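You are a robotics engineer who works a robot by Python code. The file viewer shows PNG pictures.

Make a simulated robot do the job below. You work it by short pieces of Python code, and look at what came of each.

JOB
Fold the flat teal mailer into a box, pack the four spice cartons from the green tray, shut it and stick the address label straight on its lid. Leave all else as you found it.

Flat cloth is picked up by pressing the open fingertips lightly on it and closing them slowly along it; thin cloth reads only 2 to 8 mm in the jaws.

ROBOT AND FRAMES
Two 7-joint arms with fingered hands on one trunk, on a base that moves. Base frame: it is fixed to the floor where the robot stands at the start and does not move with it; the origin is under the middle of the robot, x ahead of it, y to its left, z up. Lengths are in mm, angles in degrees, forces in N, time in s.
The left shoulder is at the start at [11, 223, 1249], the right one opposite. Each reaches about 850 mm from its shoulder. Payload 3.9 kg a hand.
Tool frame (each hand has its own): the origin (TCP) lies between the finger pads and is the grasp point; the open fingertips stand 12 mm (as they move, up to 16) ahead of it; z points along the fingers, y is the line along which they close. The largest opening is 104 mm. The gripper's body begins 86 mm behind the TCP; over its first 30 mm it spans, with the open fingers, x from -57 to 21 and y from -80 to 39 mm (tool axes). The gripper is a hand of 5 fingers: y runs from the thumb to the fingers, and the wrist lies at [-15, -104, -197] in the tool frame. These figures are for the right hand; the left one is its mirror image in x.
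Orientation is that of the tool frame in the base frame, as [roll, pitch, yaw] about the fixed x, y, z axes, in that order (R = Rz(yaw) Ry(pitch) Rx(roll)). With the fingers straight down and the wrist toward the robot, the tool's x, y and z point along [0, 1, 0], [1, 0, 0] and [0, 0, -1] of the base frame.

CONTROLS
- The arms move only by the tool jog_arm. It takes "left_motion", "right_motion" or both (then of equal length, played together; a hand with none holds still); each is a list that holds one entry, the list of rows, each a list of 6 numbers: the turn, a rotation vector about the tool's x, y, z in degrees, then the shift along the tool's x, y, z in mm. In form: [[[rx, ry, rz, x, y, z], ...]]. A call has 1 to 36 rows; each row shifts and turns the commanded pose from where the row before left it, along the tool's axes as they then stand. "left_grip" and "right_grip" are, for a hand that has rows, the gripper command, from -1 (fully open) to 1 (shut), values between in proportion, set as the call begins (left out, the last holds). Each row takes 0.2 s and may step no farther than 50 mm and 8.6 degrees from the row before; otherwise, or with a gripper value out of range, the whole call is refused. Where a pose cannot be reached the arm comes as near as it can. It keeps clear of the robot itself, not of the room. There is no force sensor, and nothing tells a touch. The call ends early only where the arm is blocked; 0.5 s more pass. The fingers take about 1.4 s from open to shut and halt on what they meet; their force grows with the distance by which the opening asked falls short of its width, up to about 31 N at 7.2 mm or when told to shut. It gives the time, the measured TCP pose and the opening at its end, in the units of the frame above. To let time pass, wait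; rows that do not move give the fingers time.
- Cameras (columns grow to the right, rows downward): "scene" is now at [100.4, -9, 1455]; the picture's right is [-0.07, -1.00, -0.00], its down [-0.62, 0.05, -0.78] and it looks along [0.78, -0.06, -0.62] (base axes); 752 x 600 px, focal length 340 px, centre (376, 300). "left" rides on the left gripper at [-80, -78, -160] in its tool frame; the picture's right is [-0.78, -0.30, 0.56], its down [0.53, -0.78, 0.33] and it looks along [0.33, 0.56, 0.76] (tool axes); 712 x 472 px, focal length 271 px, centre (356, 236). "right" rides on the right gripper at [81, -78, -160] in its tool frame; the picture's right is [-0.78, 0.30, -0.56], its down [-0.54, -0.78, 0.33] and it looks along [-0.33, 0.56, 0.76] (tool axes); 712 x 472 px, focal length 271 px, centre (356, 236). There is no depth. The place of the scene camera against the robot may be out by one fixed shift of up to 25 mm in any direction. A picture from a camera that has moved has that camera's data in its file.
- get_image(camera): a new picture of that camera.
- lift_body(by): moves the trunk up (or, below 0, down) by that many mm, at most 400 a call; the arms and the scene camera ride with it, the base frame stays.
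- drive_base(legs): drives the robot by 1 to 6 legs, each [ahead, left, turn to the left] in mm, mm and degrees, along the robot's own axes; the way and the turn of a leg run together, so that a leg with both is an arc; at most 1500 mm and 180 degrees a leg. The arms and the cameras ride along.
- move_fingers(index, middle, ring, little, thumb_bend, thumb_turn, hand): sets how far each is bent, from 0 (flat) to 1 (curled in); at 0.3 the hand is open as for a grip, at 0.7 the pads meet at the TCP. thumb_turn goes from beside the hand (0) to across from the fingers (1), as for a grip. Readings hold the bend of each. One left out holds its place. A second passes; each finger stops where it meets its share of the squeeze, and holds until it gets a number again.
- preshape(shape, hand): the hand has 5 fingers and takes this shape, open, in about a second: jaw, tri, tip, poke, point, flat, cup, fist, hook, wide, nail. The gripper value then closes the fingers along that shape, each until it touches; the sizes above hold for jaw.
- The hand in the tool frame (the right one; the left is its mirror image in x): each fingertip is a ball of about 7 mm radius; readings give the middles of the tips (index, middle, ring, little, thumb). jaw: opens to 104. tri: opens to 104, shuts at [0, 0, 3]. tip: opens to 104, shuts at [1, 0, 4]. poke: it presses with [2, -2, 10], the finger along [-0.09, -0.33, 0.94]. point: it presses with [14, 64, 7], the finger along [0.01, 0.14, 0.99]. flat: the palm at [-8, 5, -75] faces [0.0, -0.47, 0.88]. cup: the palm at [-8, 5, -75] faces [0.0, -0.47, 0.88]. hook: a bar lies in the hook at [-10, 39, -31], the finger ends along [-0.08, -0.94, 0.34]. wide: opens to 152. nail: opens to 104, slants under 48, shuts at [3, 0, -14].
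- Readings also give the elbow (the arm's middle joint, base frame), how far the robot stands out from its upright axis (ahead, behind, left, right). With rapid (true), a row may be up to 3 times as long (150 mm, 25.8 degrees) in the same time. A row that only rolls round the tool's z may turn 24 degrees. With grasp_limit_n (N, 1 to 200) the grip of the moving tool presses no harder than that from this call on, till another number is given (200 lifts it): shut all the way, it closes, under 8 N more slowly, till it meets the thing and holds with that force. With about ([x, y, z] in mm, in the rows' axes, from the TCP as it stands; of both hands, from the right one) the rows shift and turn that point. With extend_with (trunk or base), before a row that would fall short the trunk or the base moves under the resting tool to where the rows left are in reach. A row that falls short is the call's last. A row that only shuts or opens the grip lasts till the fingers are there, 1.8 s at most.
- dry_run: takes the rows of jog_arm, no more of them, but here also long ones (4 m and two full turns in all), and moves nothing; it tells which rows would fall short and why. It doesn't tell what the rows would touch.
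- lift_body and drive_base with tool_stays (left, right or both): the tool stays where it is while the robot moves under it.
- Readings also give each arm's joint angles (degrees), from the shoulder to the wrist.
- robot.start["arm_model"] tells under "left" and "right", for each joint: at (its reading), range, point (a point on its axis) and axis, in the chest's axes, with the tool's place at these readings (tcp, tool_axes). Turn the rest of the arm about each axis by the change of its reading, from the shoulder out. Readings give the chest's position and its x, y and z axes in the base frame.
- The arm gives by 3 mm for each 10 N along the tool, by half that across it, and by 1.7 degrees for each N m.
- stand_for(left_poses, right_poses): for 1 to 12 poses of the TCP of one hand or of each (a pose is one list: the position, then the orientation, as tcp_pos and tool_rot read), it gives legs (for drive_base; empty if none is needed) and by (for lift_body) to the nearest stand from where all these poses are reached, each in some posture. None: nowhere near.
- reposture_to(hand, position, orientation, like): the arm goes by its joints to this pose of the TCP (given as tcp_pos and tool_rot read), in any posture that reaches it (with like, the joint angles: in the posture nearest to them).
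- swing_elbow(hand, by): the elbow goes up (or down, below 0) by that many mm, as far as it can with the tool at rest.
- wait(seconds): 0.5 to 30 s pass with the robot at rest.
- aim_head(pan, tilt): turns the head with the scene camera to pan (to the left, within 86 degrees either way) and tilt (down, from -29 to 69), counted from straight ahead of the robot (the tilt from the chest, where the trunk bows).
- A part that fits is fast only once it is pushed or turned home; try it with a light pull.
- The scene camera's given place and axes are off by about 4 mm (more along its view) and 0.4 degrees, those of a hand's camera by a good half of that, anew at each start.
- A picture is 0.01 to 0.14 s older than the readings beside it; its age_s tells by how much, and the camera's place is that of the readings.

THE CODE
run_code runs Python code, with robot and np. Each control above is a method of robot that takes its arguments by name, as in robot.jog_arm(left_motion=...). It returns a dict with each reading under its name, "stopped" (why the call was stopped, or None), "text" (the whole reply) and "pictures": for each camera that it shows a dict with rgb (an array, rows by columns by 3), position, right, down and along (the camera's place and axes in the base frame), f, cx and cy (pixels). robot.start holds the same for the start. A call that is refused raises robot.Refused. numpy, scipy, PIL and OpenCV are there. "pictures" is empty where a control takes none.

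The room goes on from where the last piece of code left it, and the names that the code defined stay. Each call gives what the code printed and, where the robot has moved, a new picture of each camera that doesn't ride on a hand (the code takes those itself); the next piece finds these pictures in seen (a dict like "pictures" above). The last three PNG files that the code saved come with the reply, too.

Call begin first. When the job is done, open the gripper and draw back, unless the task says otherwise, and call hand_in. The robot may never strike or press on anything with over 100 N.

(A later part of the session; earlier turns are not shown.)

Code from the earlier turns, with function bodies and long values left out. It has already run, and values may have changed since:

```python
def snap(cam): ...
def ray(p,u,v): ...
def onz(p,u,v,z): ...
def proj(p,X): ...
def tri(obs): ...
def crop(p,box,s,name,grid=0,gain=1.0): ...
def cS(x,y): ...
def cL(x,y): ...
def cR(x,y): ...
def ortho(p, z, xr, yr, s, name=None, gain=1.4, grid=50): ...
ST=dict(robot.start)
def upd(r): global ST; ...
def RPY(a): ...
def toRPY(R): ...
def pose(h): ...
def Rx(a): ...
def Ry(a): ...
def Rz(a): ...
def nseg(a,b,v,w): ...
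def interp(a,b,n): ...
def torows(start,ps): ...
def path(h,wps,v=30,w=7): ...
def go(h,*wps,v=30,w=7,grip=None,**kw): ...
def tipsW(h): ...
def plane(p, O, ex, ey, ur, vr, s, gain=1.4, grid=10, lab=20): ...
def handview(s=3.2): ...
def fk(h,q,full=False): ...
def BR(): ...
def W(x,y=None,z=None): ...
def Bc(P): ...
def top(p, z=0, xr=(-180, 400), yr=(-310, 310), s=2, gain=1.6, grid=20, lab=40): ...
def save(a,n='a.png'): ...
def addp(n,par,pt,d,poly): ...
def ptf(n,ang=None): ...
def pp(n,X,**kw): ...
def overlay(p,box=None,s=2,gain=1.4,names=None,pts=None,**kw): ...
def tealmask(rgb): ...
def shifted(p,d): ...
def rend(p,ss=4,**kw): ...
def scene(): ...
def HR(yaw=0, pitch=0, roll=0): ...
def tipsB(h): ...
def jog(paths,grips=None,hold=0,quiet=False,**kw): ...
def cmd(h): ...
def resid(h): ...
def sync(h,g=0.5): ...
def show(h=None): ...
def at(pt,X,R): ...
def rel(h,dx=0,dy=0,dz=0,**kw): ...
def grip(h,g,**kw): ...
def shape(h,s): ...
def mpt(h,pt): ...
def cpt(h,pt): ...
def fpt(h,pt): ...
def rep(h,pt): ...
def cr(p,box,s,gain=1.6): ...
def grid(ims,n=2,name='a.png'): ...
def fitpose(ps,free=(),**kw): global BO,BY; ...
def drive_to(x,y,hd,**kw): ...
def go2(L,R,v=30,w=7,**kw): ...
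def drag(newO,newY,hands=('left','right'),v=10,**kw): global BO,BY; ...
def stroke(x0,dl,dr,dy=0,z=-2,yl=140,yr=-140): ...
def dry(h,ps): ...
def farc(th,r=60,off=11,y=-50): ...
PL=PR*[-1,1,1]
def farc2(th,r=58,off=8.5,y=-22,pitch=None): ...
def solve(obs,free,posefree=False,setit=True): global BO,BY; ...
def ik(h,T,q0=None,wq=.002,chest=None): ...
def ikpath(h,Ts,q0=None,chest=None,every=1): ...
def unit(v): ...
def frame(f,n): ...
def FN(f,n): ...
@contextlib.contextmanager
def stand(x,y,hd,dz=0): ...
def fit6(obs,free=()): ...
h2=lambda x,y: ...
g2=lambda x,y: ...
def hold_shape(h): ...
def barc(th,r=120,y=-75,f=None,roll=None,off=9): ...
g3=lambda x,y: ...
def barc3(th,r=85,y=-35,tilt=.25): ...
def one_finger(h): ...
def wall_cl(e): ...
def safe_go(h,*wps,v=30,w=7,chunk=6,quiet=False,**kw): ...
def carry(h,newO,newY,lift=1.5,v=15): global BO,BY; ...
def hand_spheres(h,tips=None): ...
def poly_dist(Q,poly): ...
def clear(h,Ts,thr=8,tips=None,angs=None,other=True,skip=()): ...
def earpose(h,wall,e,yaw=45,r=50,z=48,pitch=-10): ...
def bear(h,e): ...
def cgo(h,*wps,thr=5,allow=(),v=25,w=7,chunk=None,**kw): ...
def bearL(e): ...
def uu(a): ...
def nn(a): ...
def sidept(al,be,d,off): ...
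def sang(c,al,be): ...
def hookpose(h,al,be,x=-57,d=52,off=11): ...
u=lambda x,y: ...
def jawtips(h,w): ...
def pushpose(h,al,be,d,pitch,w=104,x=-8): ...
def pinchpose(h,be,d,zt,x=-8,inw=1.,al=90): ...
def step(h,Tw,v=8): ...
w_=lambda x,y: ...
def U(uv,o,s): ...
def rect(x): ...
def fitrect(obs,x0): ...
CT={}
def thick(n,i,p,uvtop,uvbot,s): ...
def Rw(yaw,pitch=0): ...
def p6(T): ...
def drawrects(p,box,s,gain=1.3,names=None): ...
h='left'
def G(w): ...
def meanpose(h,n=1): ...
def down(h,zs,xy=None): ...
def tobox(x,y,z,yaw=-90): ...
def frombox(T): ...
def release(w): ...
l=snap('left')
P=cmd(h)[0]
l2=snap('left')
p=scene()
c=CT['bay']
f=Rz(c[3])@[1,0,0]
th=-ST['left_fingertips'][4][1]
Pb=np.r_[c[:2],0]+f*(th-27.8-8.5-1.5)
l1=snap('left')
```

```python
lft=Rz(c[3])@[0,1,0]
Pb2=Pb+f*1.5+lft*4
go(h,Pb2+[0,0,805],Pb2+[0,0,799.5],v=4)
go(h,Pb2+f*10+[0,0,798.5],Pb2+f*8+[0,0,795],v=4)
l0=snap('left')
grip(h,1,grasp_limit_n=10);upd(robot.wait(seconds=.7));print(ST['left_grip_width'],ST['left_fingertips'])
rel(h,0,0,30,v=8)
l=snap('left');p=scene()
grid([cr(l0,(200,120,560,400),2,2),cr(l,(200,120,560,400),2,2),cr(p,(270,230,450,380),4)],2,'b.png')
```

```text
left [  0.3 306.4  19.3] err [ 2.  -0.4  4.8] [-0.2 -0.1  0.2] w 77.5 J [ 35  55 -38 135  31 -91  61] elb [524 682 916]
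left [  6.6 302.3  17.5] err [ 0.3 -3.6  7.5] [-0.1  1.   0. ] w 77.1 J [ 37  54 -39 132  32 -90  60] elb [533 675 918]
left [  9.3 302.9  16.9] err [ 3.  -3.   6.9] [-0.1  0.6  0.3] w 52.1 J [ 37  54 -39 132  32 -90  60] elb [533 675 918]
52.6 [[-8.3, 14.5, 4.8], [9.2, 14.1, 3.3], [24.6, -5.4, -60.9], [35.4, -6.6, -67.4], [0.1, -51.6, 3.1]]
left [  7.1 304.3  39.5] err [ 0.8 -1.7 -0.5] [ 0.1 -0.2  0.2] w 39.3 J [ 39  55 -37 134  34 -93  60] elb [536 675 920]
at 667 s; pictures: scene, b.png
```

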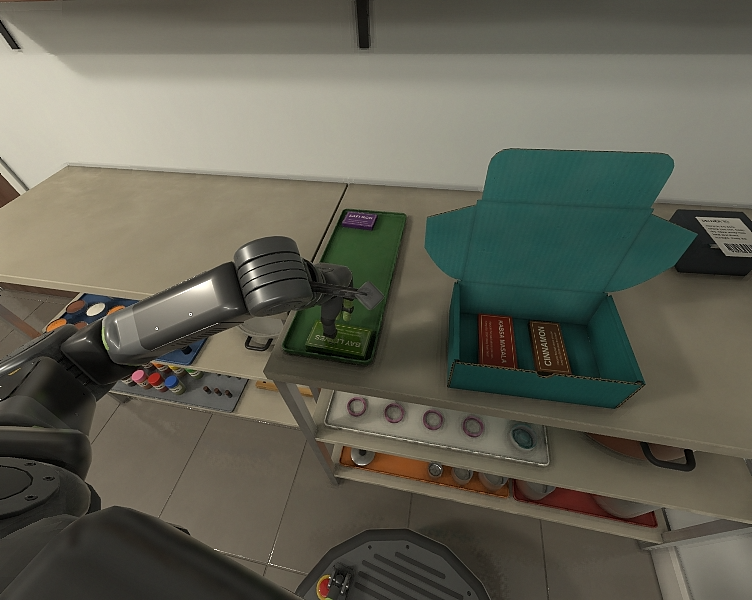

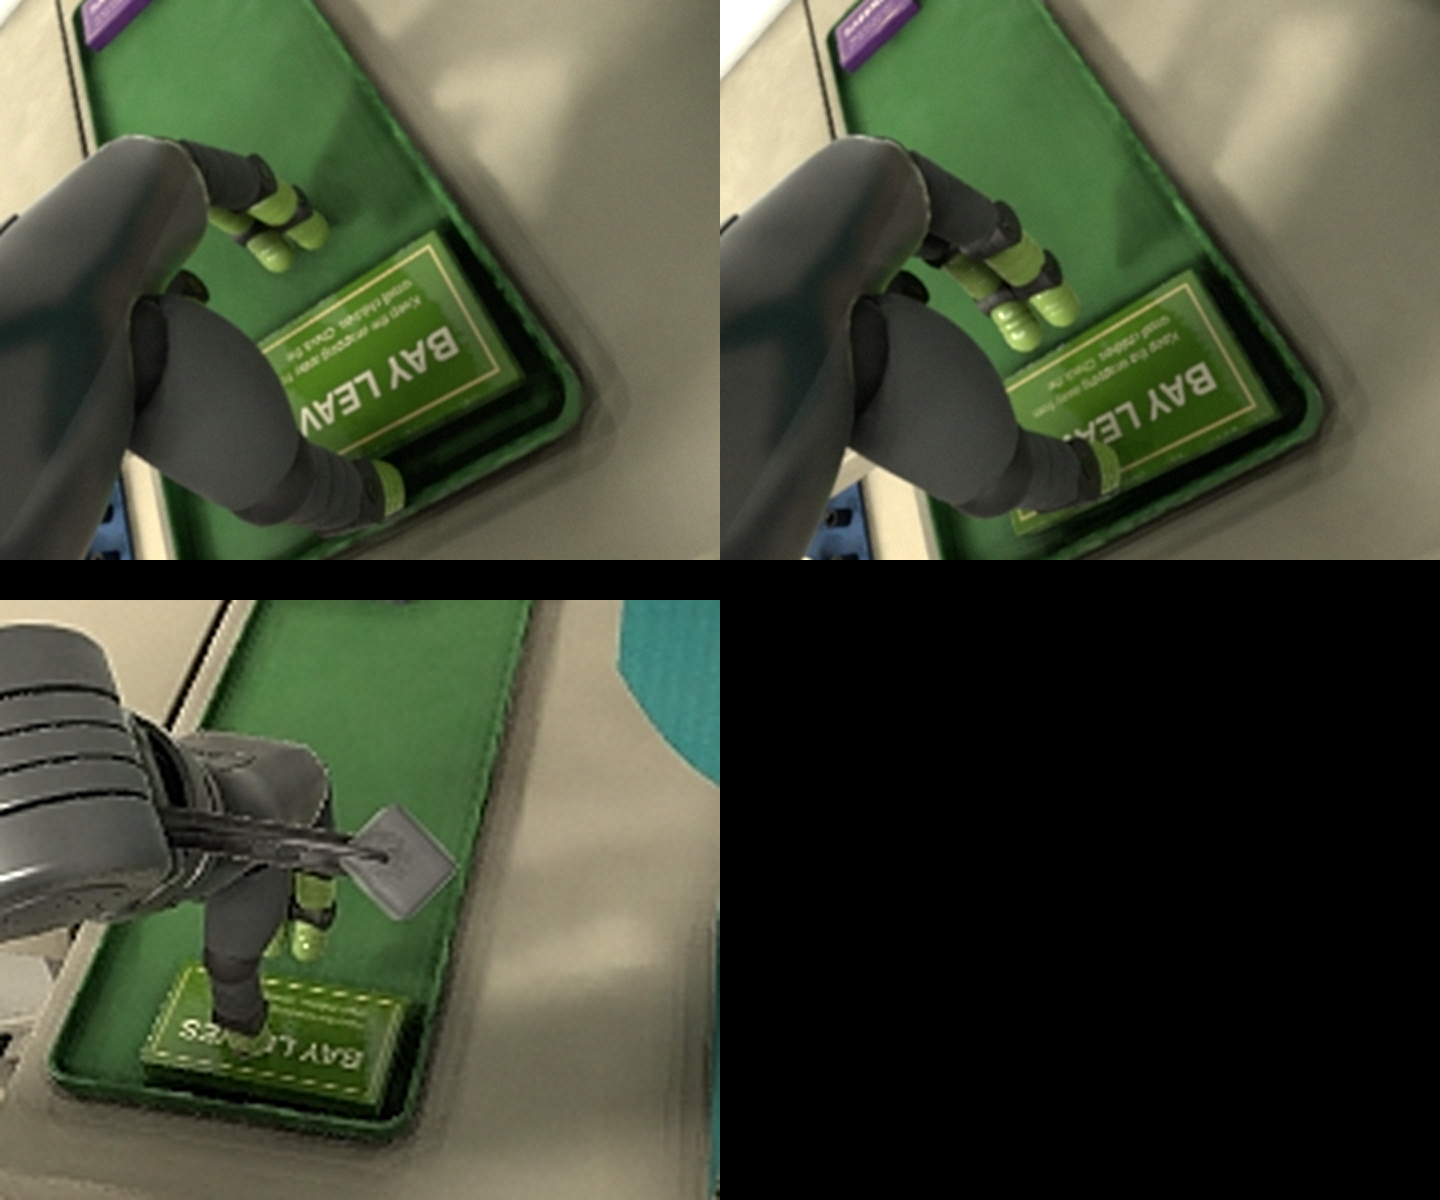

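```python
grip(h,G(16));upd(robot.wait(seconds=1))
Pc=np.r_[c[:2],0]+f*(-6)+lft*3
go(h,Pc+[0,0,822],v=10)
down(h,[812,808,804])
l0=snap('left')
go(h,cmd(h)[0]+Rz(-8)@[35,6,0],v=4)
l=snap('left');p=scene();print(ST['left_fingertips'])
grid([cr(l0,(200,120,560,400),2,2),cr(l,(200,120,560,400),2,2),cr(p,(270,230,450,380),4)],2,'b.png')
```

```text
left [  7.3 304.3  39.5] err [ 1.  -1.6 -0.5] [ 0.1 -0.2  0.2] w 13.9 J [ 39  55 -37 134  34 -93  60] elb [536 675 920]
left [-15.8 307.3  36.5] err [ 1.7 -0.  -0.5] [ 0.1 -0.3  0.2] w 14.0 J [ 36  56 -37 139  33 -95  63] elb [531 687 926]
812 [689.6 366.3 811.4] 14.0 [ -9.4  15.2   3.8   9.   15.2   4.5   0.3 -16.3   3.5]
808 [690.7 367.8 808.3] 14.0 [ -9.4  15.2   3.8   9.   15.2   4.5   0.3 -16.3   3.5]
804 [688.9 367.  807.1] 14.5 [ -9.4  15.2   3.8   9.   15.2   4.5   0.  -14.2   2.9]
left [ 17.6 309.2  23.3] err [-0.2 -2.7  4.3] [-0.  -0.1  0.1] w 14.9 J [ 37  55 -37 131  33 -89  59] elb [532 681 920]
[[-9.4, 15.2, 3.8], [9.0, 15.2, 4.5], [24.8, -7.0, -54.4], [35.7, -7.6, -62.3], [-0.3, -14.7, 4.0]]
at 675 s; pictures: scene, b.png
```

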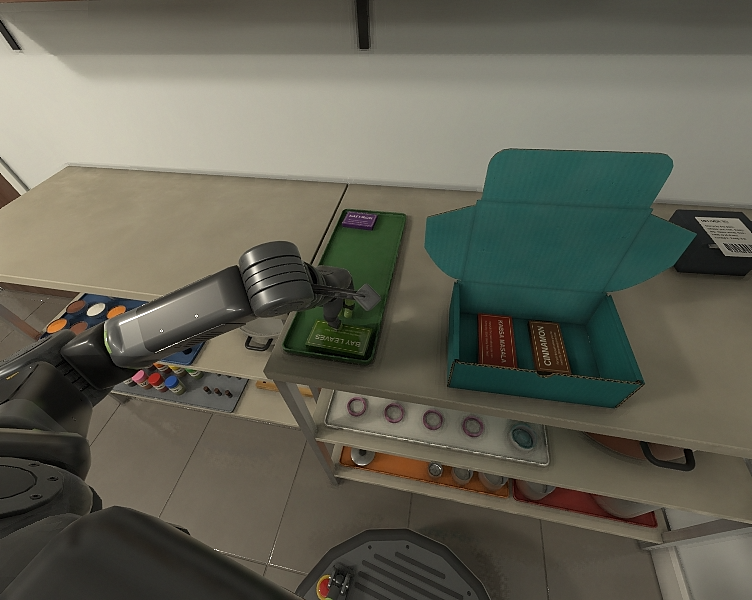

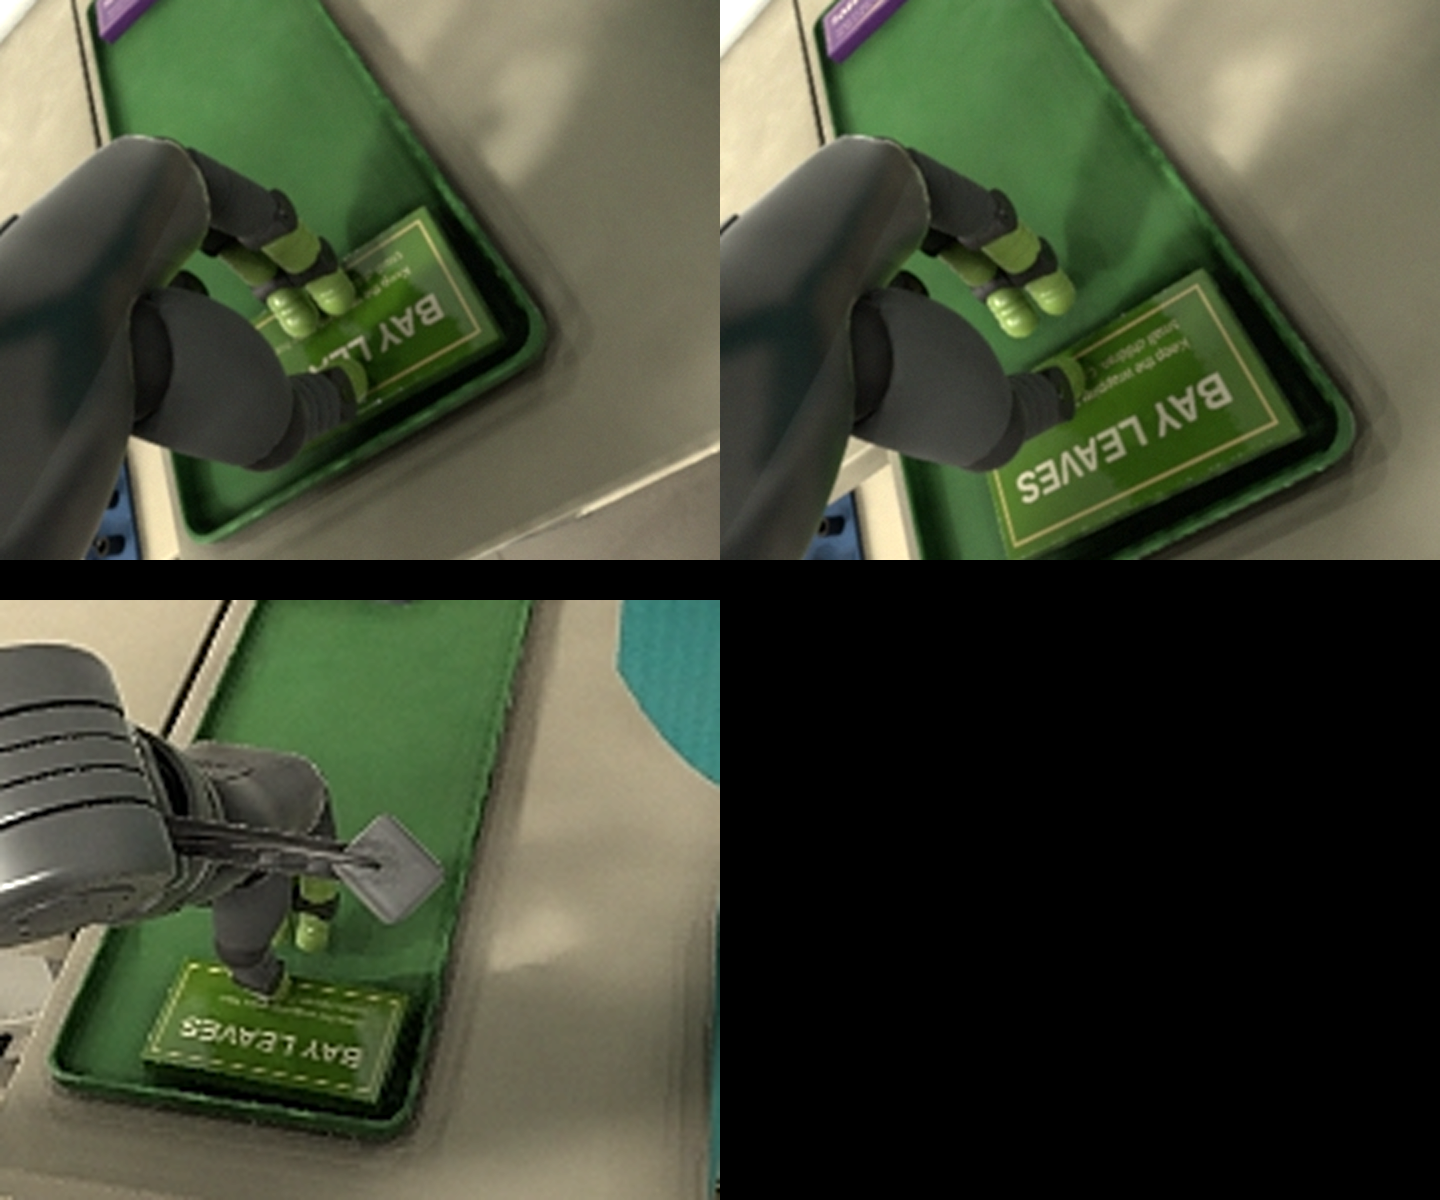

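```python
go(h,cmd(h)[0]+[0,0,30],v=10)
go(h,np.array([700,450,835.]),v=20)
l=snap('left');p=scene()
grid([ortho(l,795.5,(630,750),(280,480),4,gain=2.2,grid=10),ortho(p,795.5,(630,750),(280,480),4,gain=2.2,grid=10),ortho(l0,795.5,(630,750),(280,480),4,gain=2.2,grid=10)],2,'b.png')
```

```text
left [ 18.  313.   48.6] err [ 0.3  1.2 -0.4] [ 0.1 -0.2  0.2] w 15.6 J [ 40  55 -35 133  36 -93  58] elb [540 677 930]
left [-11.6 388.6  51.1] err [ 1.5 -1.   1.1] [-0.  -0.2  0.1] w 15.6 J [ 22  80 -23 139  45 -73  63] elb [ 474  762 1030]
at 678 s; pictures: scene, b.png
```

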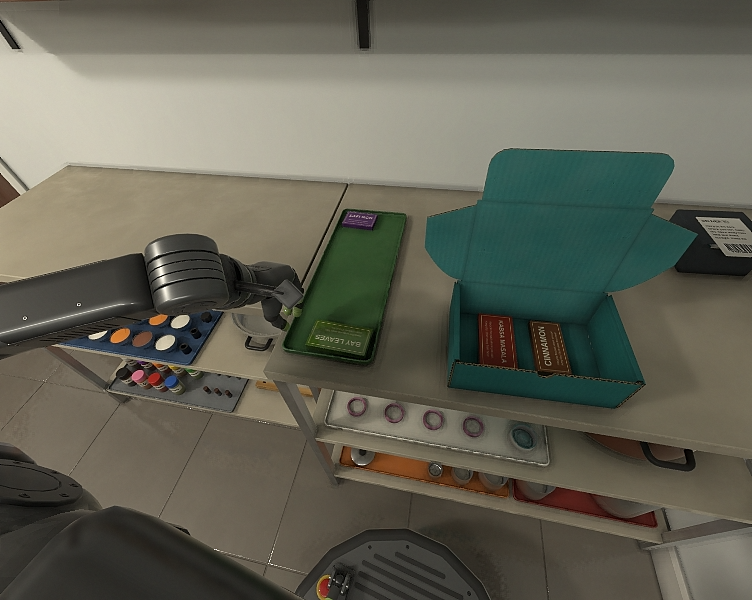

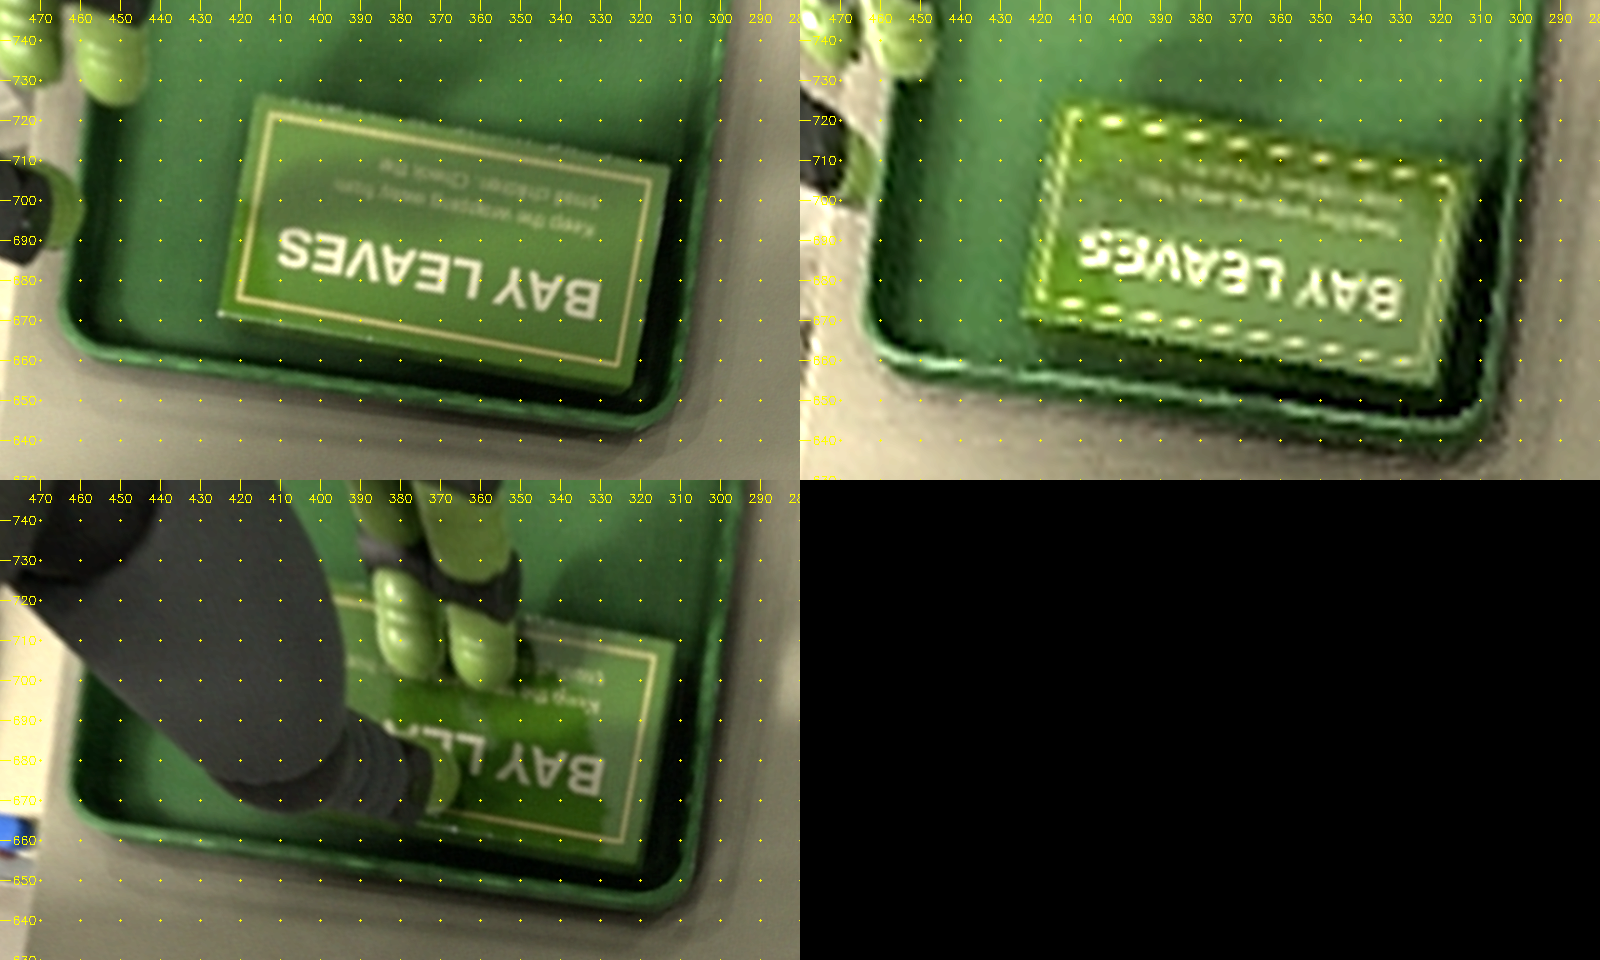

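```python
go(h,np.array([712,428,830.]),grip=G(76));upd(robot.wait(seconds=1))
def tip_to(h,i,X,v=5,n=1):
    # move so that fingertip i gets to X (corrects for the arm's own offset)
    for _ in range(n):
        d=np.array(X)-tipsW(h)[i];go(h,cmd(h)[0]+d,v=v,quiet=True)
    print('tip',tipsW(h)[i],'tcp',pose(h)[0],'err',resid(h)[0])
tip_to(h,4,[672,438,810],v=8,n=2)
tip_to(h,4,[670.5,437,795],v=4,n=2)
l=snap('left');save(ortho(l,795.5,(630,790),(280,480),5,gain=2.2,grid=10),'b.png')
```

```text
left [  2.9 367.7  47.2] err [ 1.8 -1.1  2.2] [ 0.1 -0.1  0.2] w 48.5 J [ 29  71 -28 136  42 -80  59] elb [496 741 983]
tip [672.9 436.9 809.4] tcp [717.9 428.5 812.1] err [ 1.9 -1.1 -0.6]
tip [669.8 437.7 799.9] tcp [715.6 427.2 801.9] err [ 1.8 -3.   9.2]
at 683 s; pictures: scene, b.png
```

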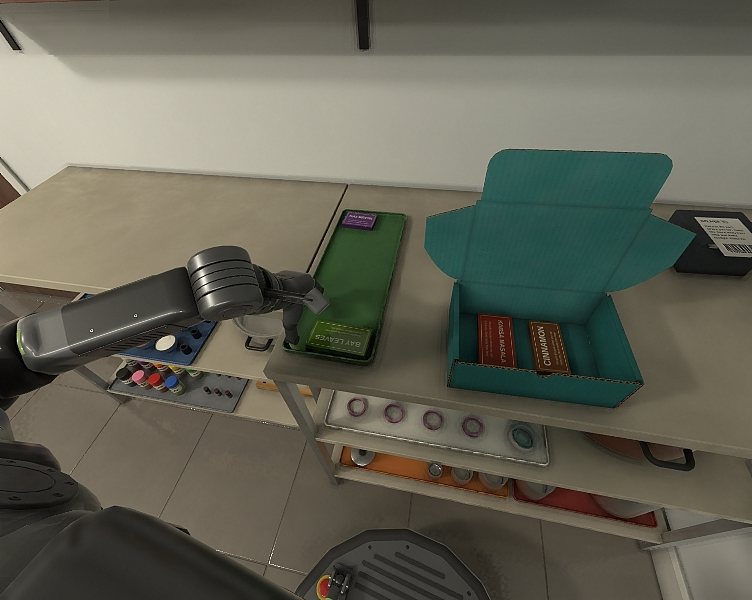

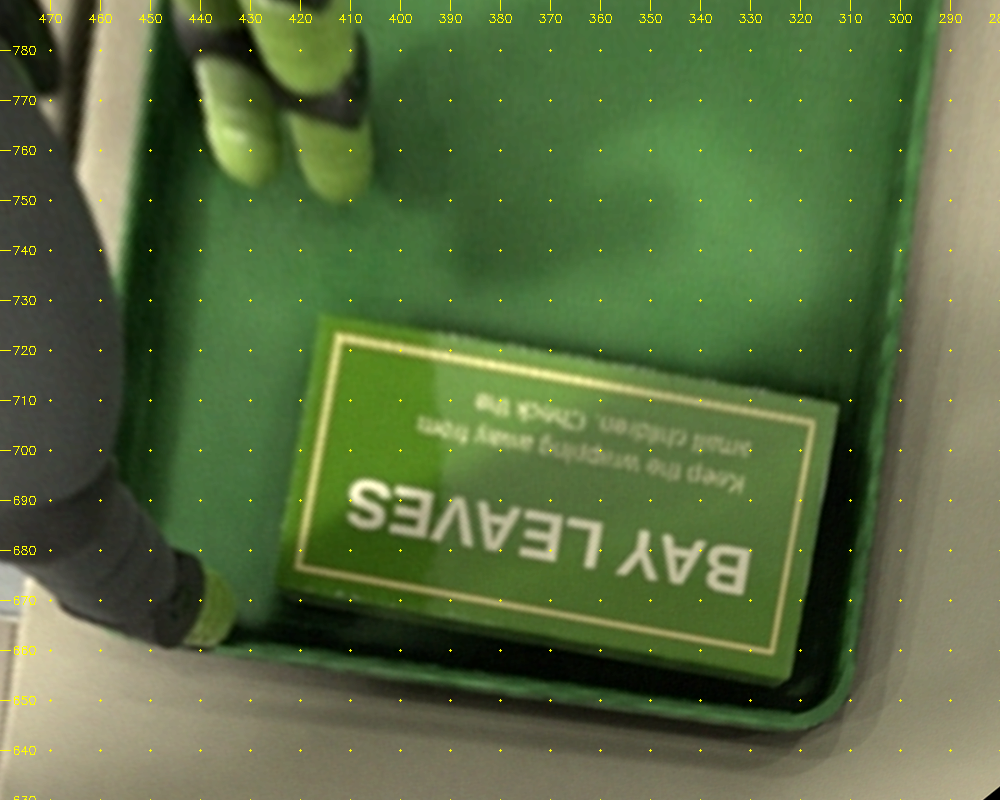

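```python
P=cmd(h)[0].copy();P[2]=803;go(h,P,v=5)
print(tipsW(h)[4])
go(h,P+[0,-6,0],P+[6,-12,-3],P+[17,-19,-5],P+[28,-22,-5],v=3)
print(tipsW(h)[4])
l=snap('left');save(ortho(l,795.5,(630,790),(280,480),5,gain=2.2,grid=10),'b.png')
```

```text
left [  3.7 369.6  19. ] err [ 0.8 -1.7  1. ] [-0.2  0.4  0.1] w 78.5 J [ 25  70 -29 134  39 -77  60] elb [488 739 976]
[670.1 435.4 800.4]
left [ 34.3 352.9  12.1] err [ 1.4  0.7 -0.9] [-0.2  0.1  0. ] w 77.3 J [ 31  62 -32 128  36 -80  55] elb [509 710 943]
[698.9 417.8 794. ]
at 687 s; pictures: scene, b.png
```

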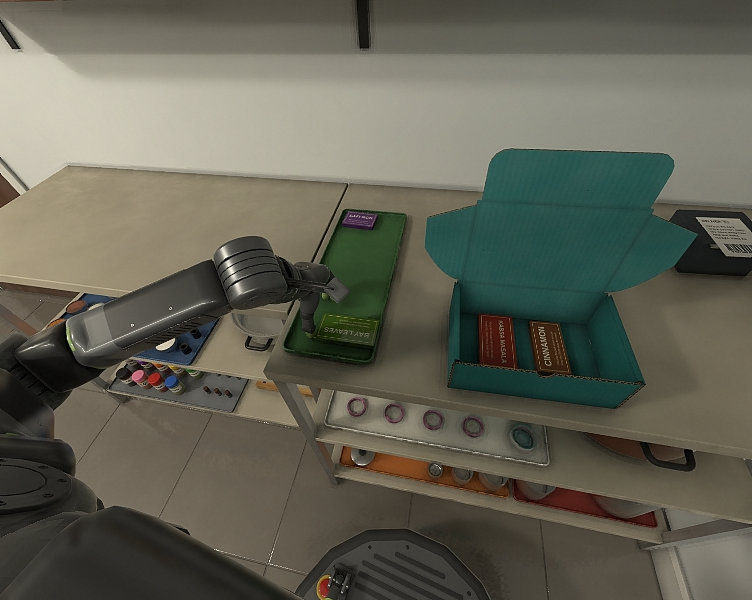

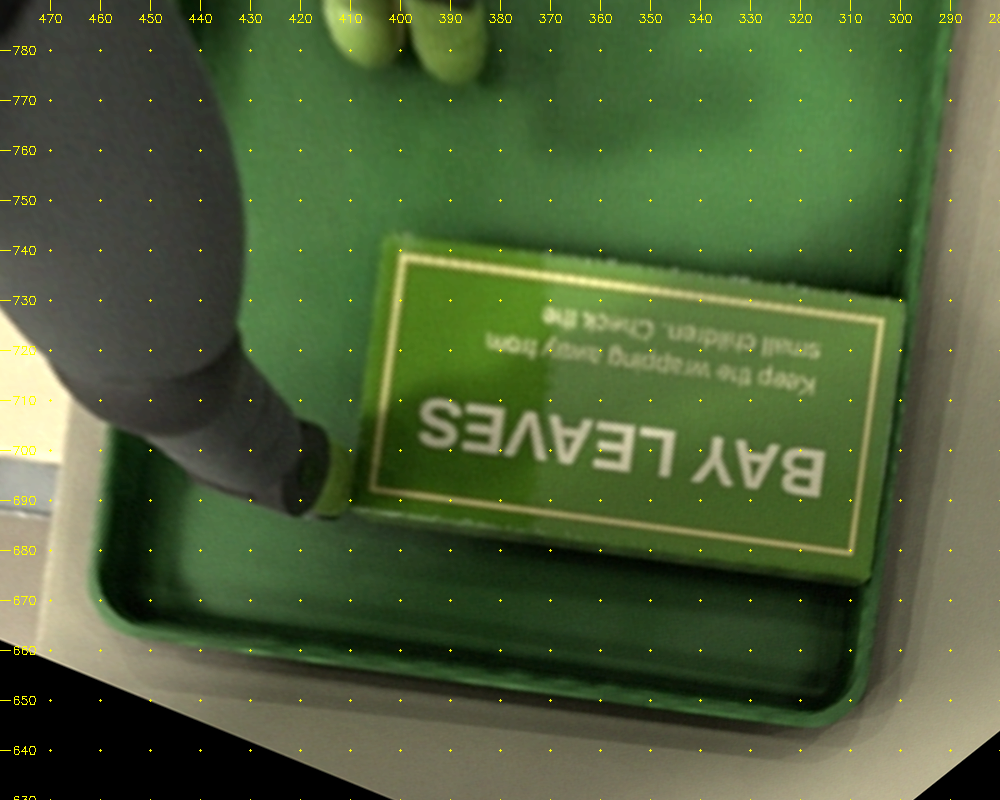

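```python
go(h,cmd(h)[0]+[0,4,3],cmd(h)[0]+[0,6,25],v=8)
CT['bay'][:4]=[708.5,355,796,-7];c=CT['bay'];f=Rz(c[3])@[1,0,0]
go(h,(np.r_[c[:2],822],Rw(c[3])),grip=G(70),v=15);upd(robot.wait(seconds=1))
def tcp_to(h,X,v=5,n=1):
    for _ in range(n): go(h,cmd(h)[0]+np.array(X)-pose(h)[0],v=v,quiet=True)
    print('tcp',pose(h)[0],'err',resid(h)[0],ST[h+'_grip_width'])
tcp_to(h,np.r_[c[:2],812]+f*3)
down(h,[803,797])
l0=snap('left')
grip(h,1,grasp_limit_n=10);upd(robot.wait(seconds=.7));print(ST['left_grip_width'],ST['left_fingertips'])
go(h,cmd(h)[0]+[0,3,10],cmd(h)[0]+[0,5,30],v=8)
l=snap('left');p=scene()
grid([cr(l0,(200,120,560,400),2,2),cr(l,(200,120,560,400),2,2),cr(p,(270,230,450,380),4)],2,'b.png')
```

```text
left [ 33.3 356.5  36.4] err [ 1.  -1.6 -1.6] [-0.2  0.1  0.1] w 77.3 J [ 34  63 -30 130  40 -83  55] elb [514 713 952]
left [  5.8 295.8  36. ] err [ 1.1  0.  -1. ] [-0.1  0.1  0.3] w 70.5 J [ 39  50 -38 134  30 -99  63] elb [544 654 904]
tcp [710.3 353.7 811.8] err [ 0.1 -0.6 -1.4] 70.5
803 [711.8 354.2 802.3] 70.5 [ -9.7  41.5   4.1   9.3  42.5   4.   -0.2 -43.1   2.9]
797 [710.6 354.6 796.6] 70.5 [ -9.7  41.5   4.1   9.3  42.5   4.   -0.2 -43.1   2.9]
left [  6.7 295.5  11.7] err [ 0.2  0.2 -0.3] [0.  0.1 0.1] w 51.4 J [ 36  50 -39 132  27 -95  63] elb [532 659 899]
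50.3 [[-7.9, 31.6, 4.3], [9.9, 31.7, 4.0], [24.6, -7.4, -62.9], [36.6, -6.3, -68.8], [-0.3, -34.8, 3.2]]
left [  7.8 301.2  42.7] err [1.7 0.8 0.7] [-0.1  0.1  0.1] w 50.2 J [ 40  51 -37 134  32 -98  63] elb [544 663 918]
at 697 s; pictures: scene, b.png
```

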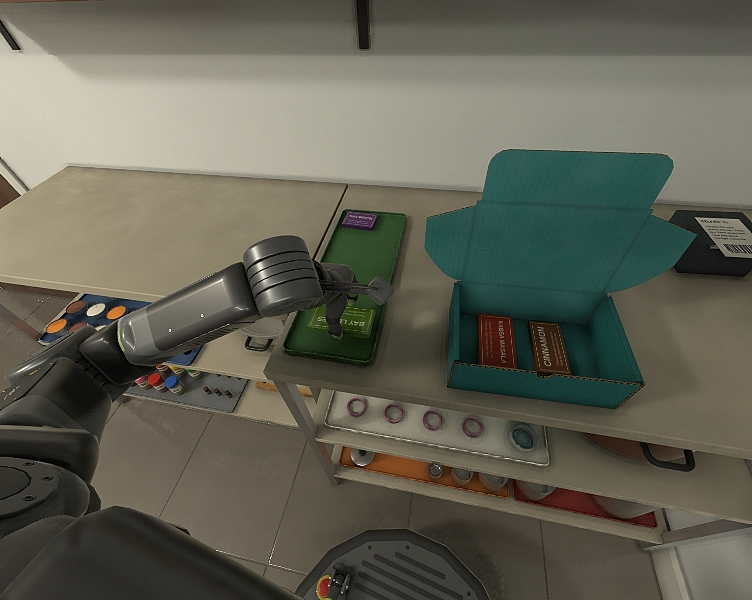

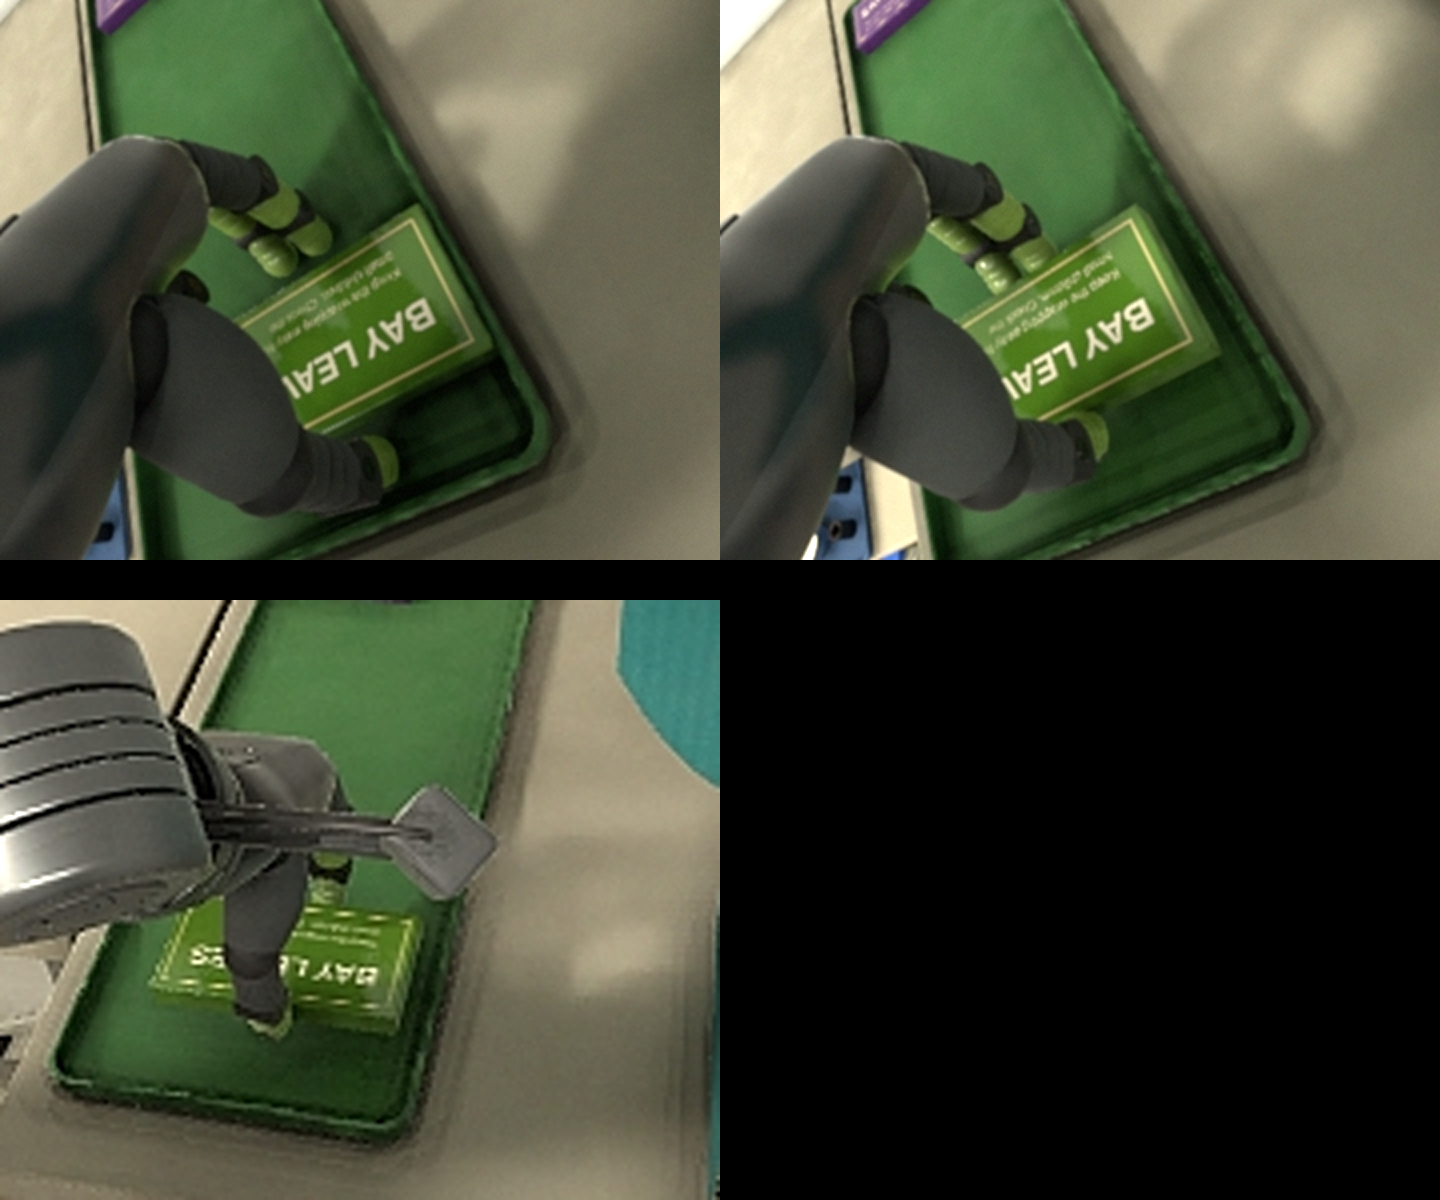

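```python
tobox(12,44,20)
tcp_to(h,W(12,43,30))
go(h,cmd(h)[0]+[0,0,-9.5],v=4)
release(72)
go(h,cmd(h)[0]+[0,1,3],cmd(h)[0]+[0,1,30],W(0,35,120),v=10)
l=snap('left');p=scene()
grid([cr(l,(150,60,600,420),1.5,2),overlay(p,(420,230,680,420),3,1.6,['floor'])],2,'b.png')
```

```text
left [14.3 41.8 40.5] err [ 2.3 -2.2  0.5] [-0. -0.  0.] w 50.2 J [ 64  20 -54  95  70 -77 -19] elb [627 478 923]
tcp [689.  103.1 815.4] err [ 0.2 -2.   0.9] 50.2
left [ 9.7 43.7 21.1] err [-0.  -1.5  1.1] [-0.2 -0.1  0. ] w 49.1 J [ 61  21 -55  95  69 -75 -20] elb [625 482 912]
open 74.1 [ 43.4  43.9 -44.5]
left [ -0.9  33.5 119.9] err [-0.9 -1.5 -0.1] [-0. -0.  0.] w 74.1 J [ 72  19 -52  98  74 -83 -12] elb [651 461 960]
at 710 s; pictures: scene, b.png
```

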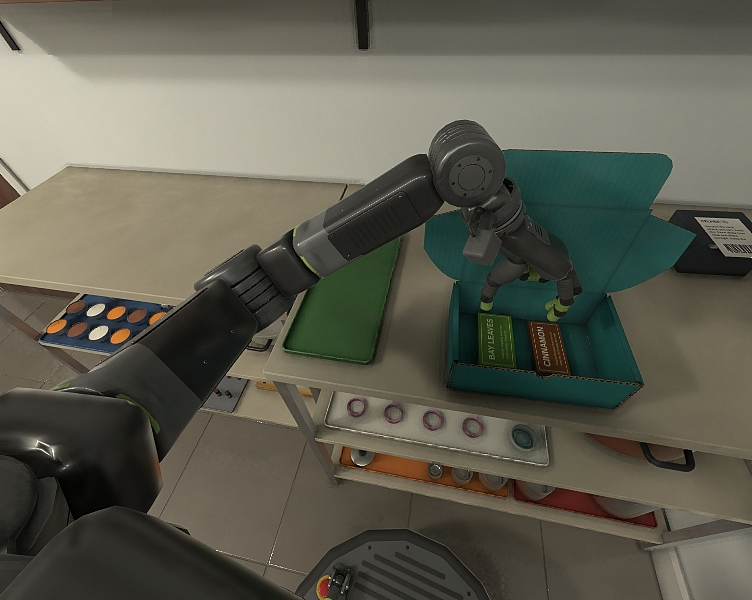

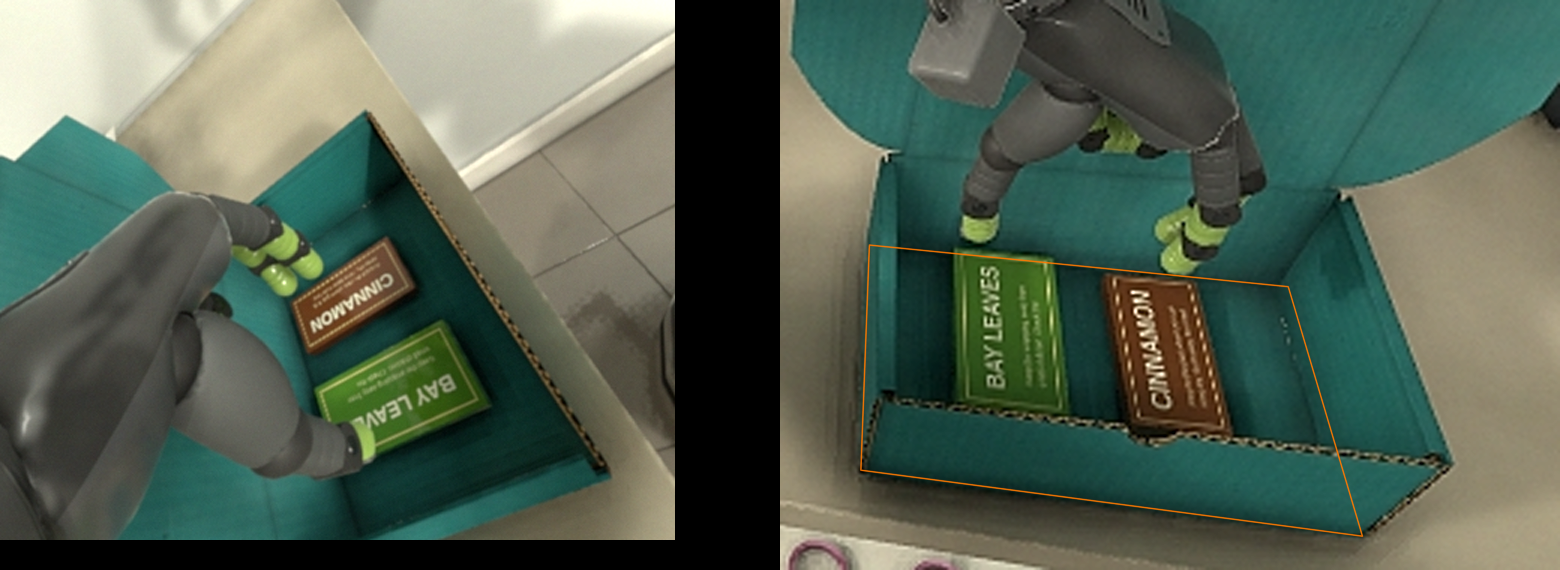

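```python
save(ortho(l,800,(580,780),(-80,200),3,gain=2.2,grid=20),'c.png')
frombox((np.array([800,420,880.]),Rw(-40)))
go(h,(np.array([1000,455,845.]),Rw(-11)),v=20)
l=snap('left');p=scene()
grid([ortho(l,795.5,(960,1100),(240,440),4,gain=2.2,grid=10),ortho(p,795.5,(960,1100),(240,440),4,gain=1.6,grid=10)],2,'b.png')
```

```text
left [286.4 422.5  58.5] err [ 1.3 -1.4 -1.5] [-0.1  0.2  0.1] w 74.1 J [ 67  41 -37  63  47 -70  13] elb [625 596 976]
at 717 s; pictures: scene, c.png, b.png
```

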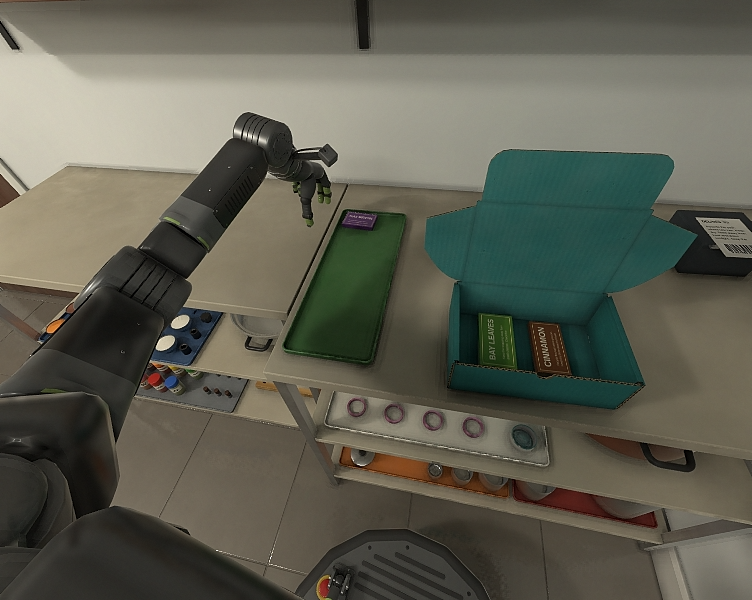

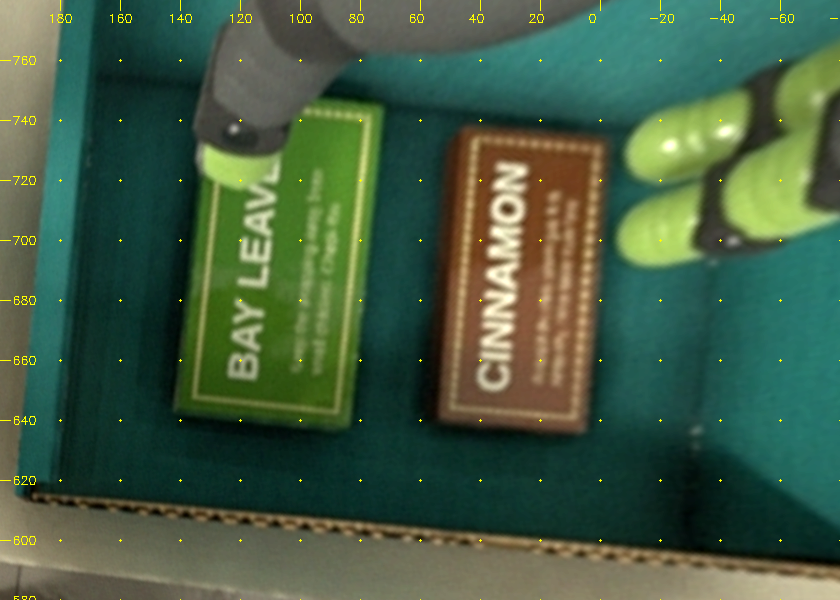

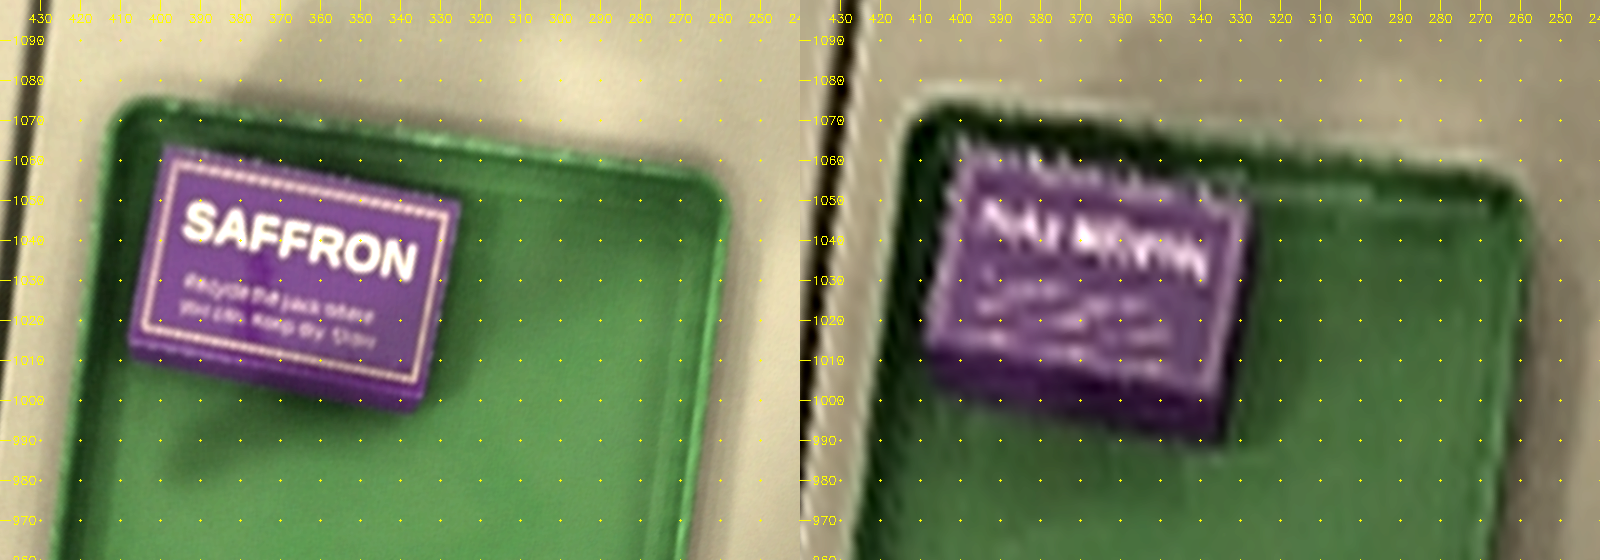

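```python
shape(h,'point');upd(robot.wait(seconds=.8));print(ST['left_fingertips'])
R=Rw(-11)
def atW(pt,X,R): return (np.array(X,float)-R@np.array(pt,float),R)
go(h,atW(PL,[1045,330,850],R),atW(PL,[1050,312,820],R),v=20)
tip_to(h,0,[1052,311,808],v=5,n=2)
P=cmd(h)[0].copy()
for dz in (-4,-7,-10):
    go(h,P+[0,0,dz],v=4,quiet=True);print(tipsW(h)[0],resid(h)[0])
l=snap('left');save(cr(l,(200,100,560,400),3,2),'b.png')
```

```text
[[-13.8, 62.0, 0.8], [10.7, -7.0, -57.3], [24.8, -9.7, -61.2], [36.8, -9.3, -67.1], [-17.7, 29.7, -26.8]]
left [285.5 305.9  35.5] err [-0.3 -0.5  0.5] [0.  0.2 0.1] w 95.9 J [ 68  31 -43  64  38 -70  26] elb [635 534 959]
tip [1052.6  311.1  809.7] tcp [994.3 336.4 810.7] err [ 0.9 -1.   0.1]
[1052.3  311.4  805.8] [ 0.6 -0.7  0.2]
[1052.1  312.5  803.8] [0.3 0.3 1.2]
[1052.6  313.2  799.4] [ 0.7  1.1 -0.2]
at 725 s; pictures: scene, b.png
```

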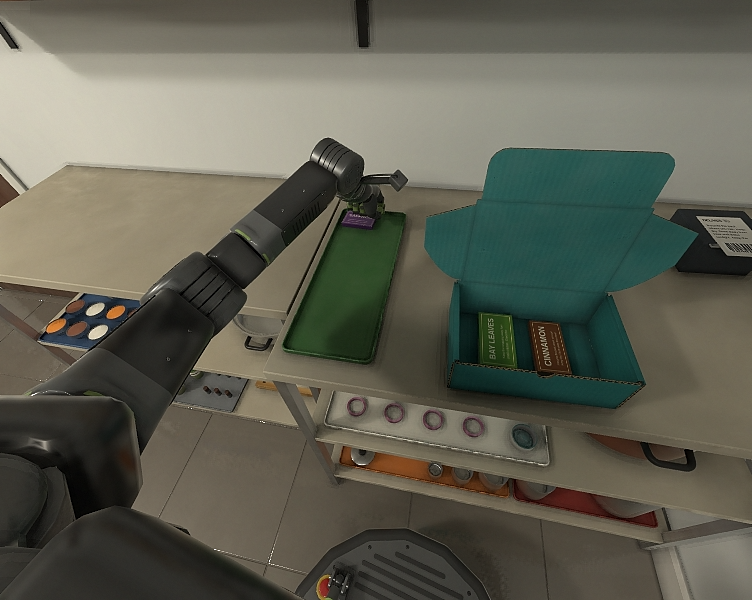

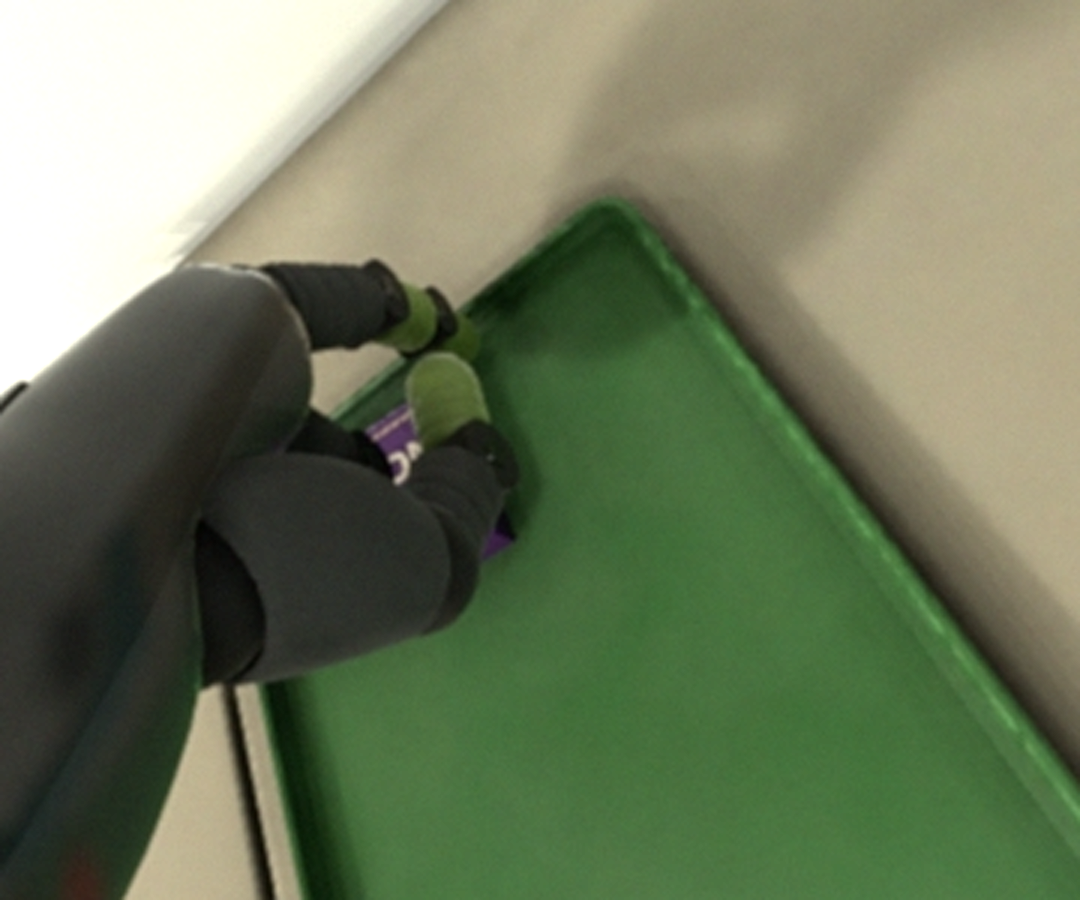

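```python
P=cmd(h)[0].copy()
go(h,P+[1,5,-1],P+[-6,11,-3.5],P+[-18,17,-5.5],P+[-36,21,-5.5],v=3)
print(tipsW(h)[0])
go(h,cmd(h)[0]+[2,-3,4],cmd(h)[0]+[2,-4,35],v=8)
go(h,(np.array([975,450,850.]),Rw(-11)),v=20)
l=snap('left');p=scene()
grid([ortho(l,795.5,(930,1100),(240,440),4,gain=2.2,grid=10),ortho(p,795.5,(930,1100),(240,440),4,gain=1.6,grid=10)],2,'b.png')
```

```text
left [252.2 322.4   9.5] err [ 0.  -1.3 -0.6] [0.  0.1 0.1] w 95.9 J [ 62  37 -43  74  38 -70  30] elb [620 572 943]
[1016.5  331.   794.3]
left [254.1 319.1  44.9] err [-0.4 -0.7 -0.2] [0.  0.2 0.1] w 95.9 J [ 65  36 -42  75  39 -74  30] elb [627 569 954]
left [262.8 418.6  65.4] err [2.2 2.1 0.4] [-0.1  0.2  0.1] w 95.9 J [ 64  45 -37  72  47 -72  18] elb [614 614 970]
at 732 s; pictures: scene, b.png
```

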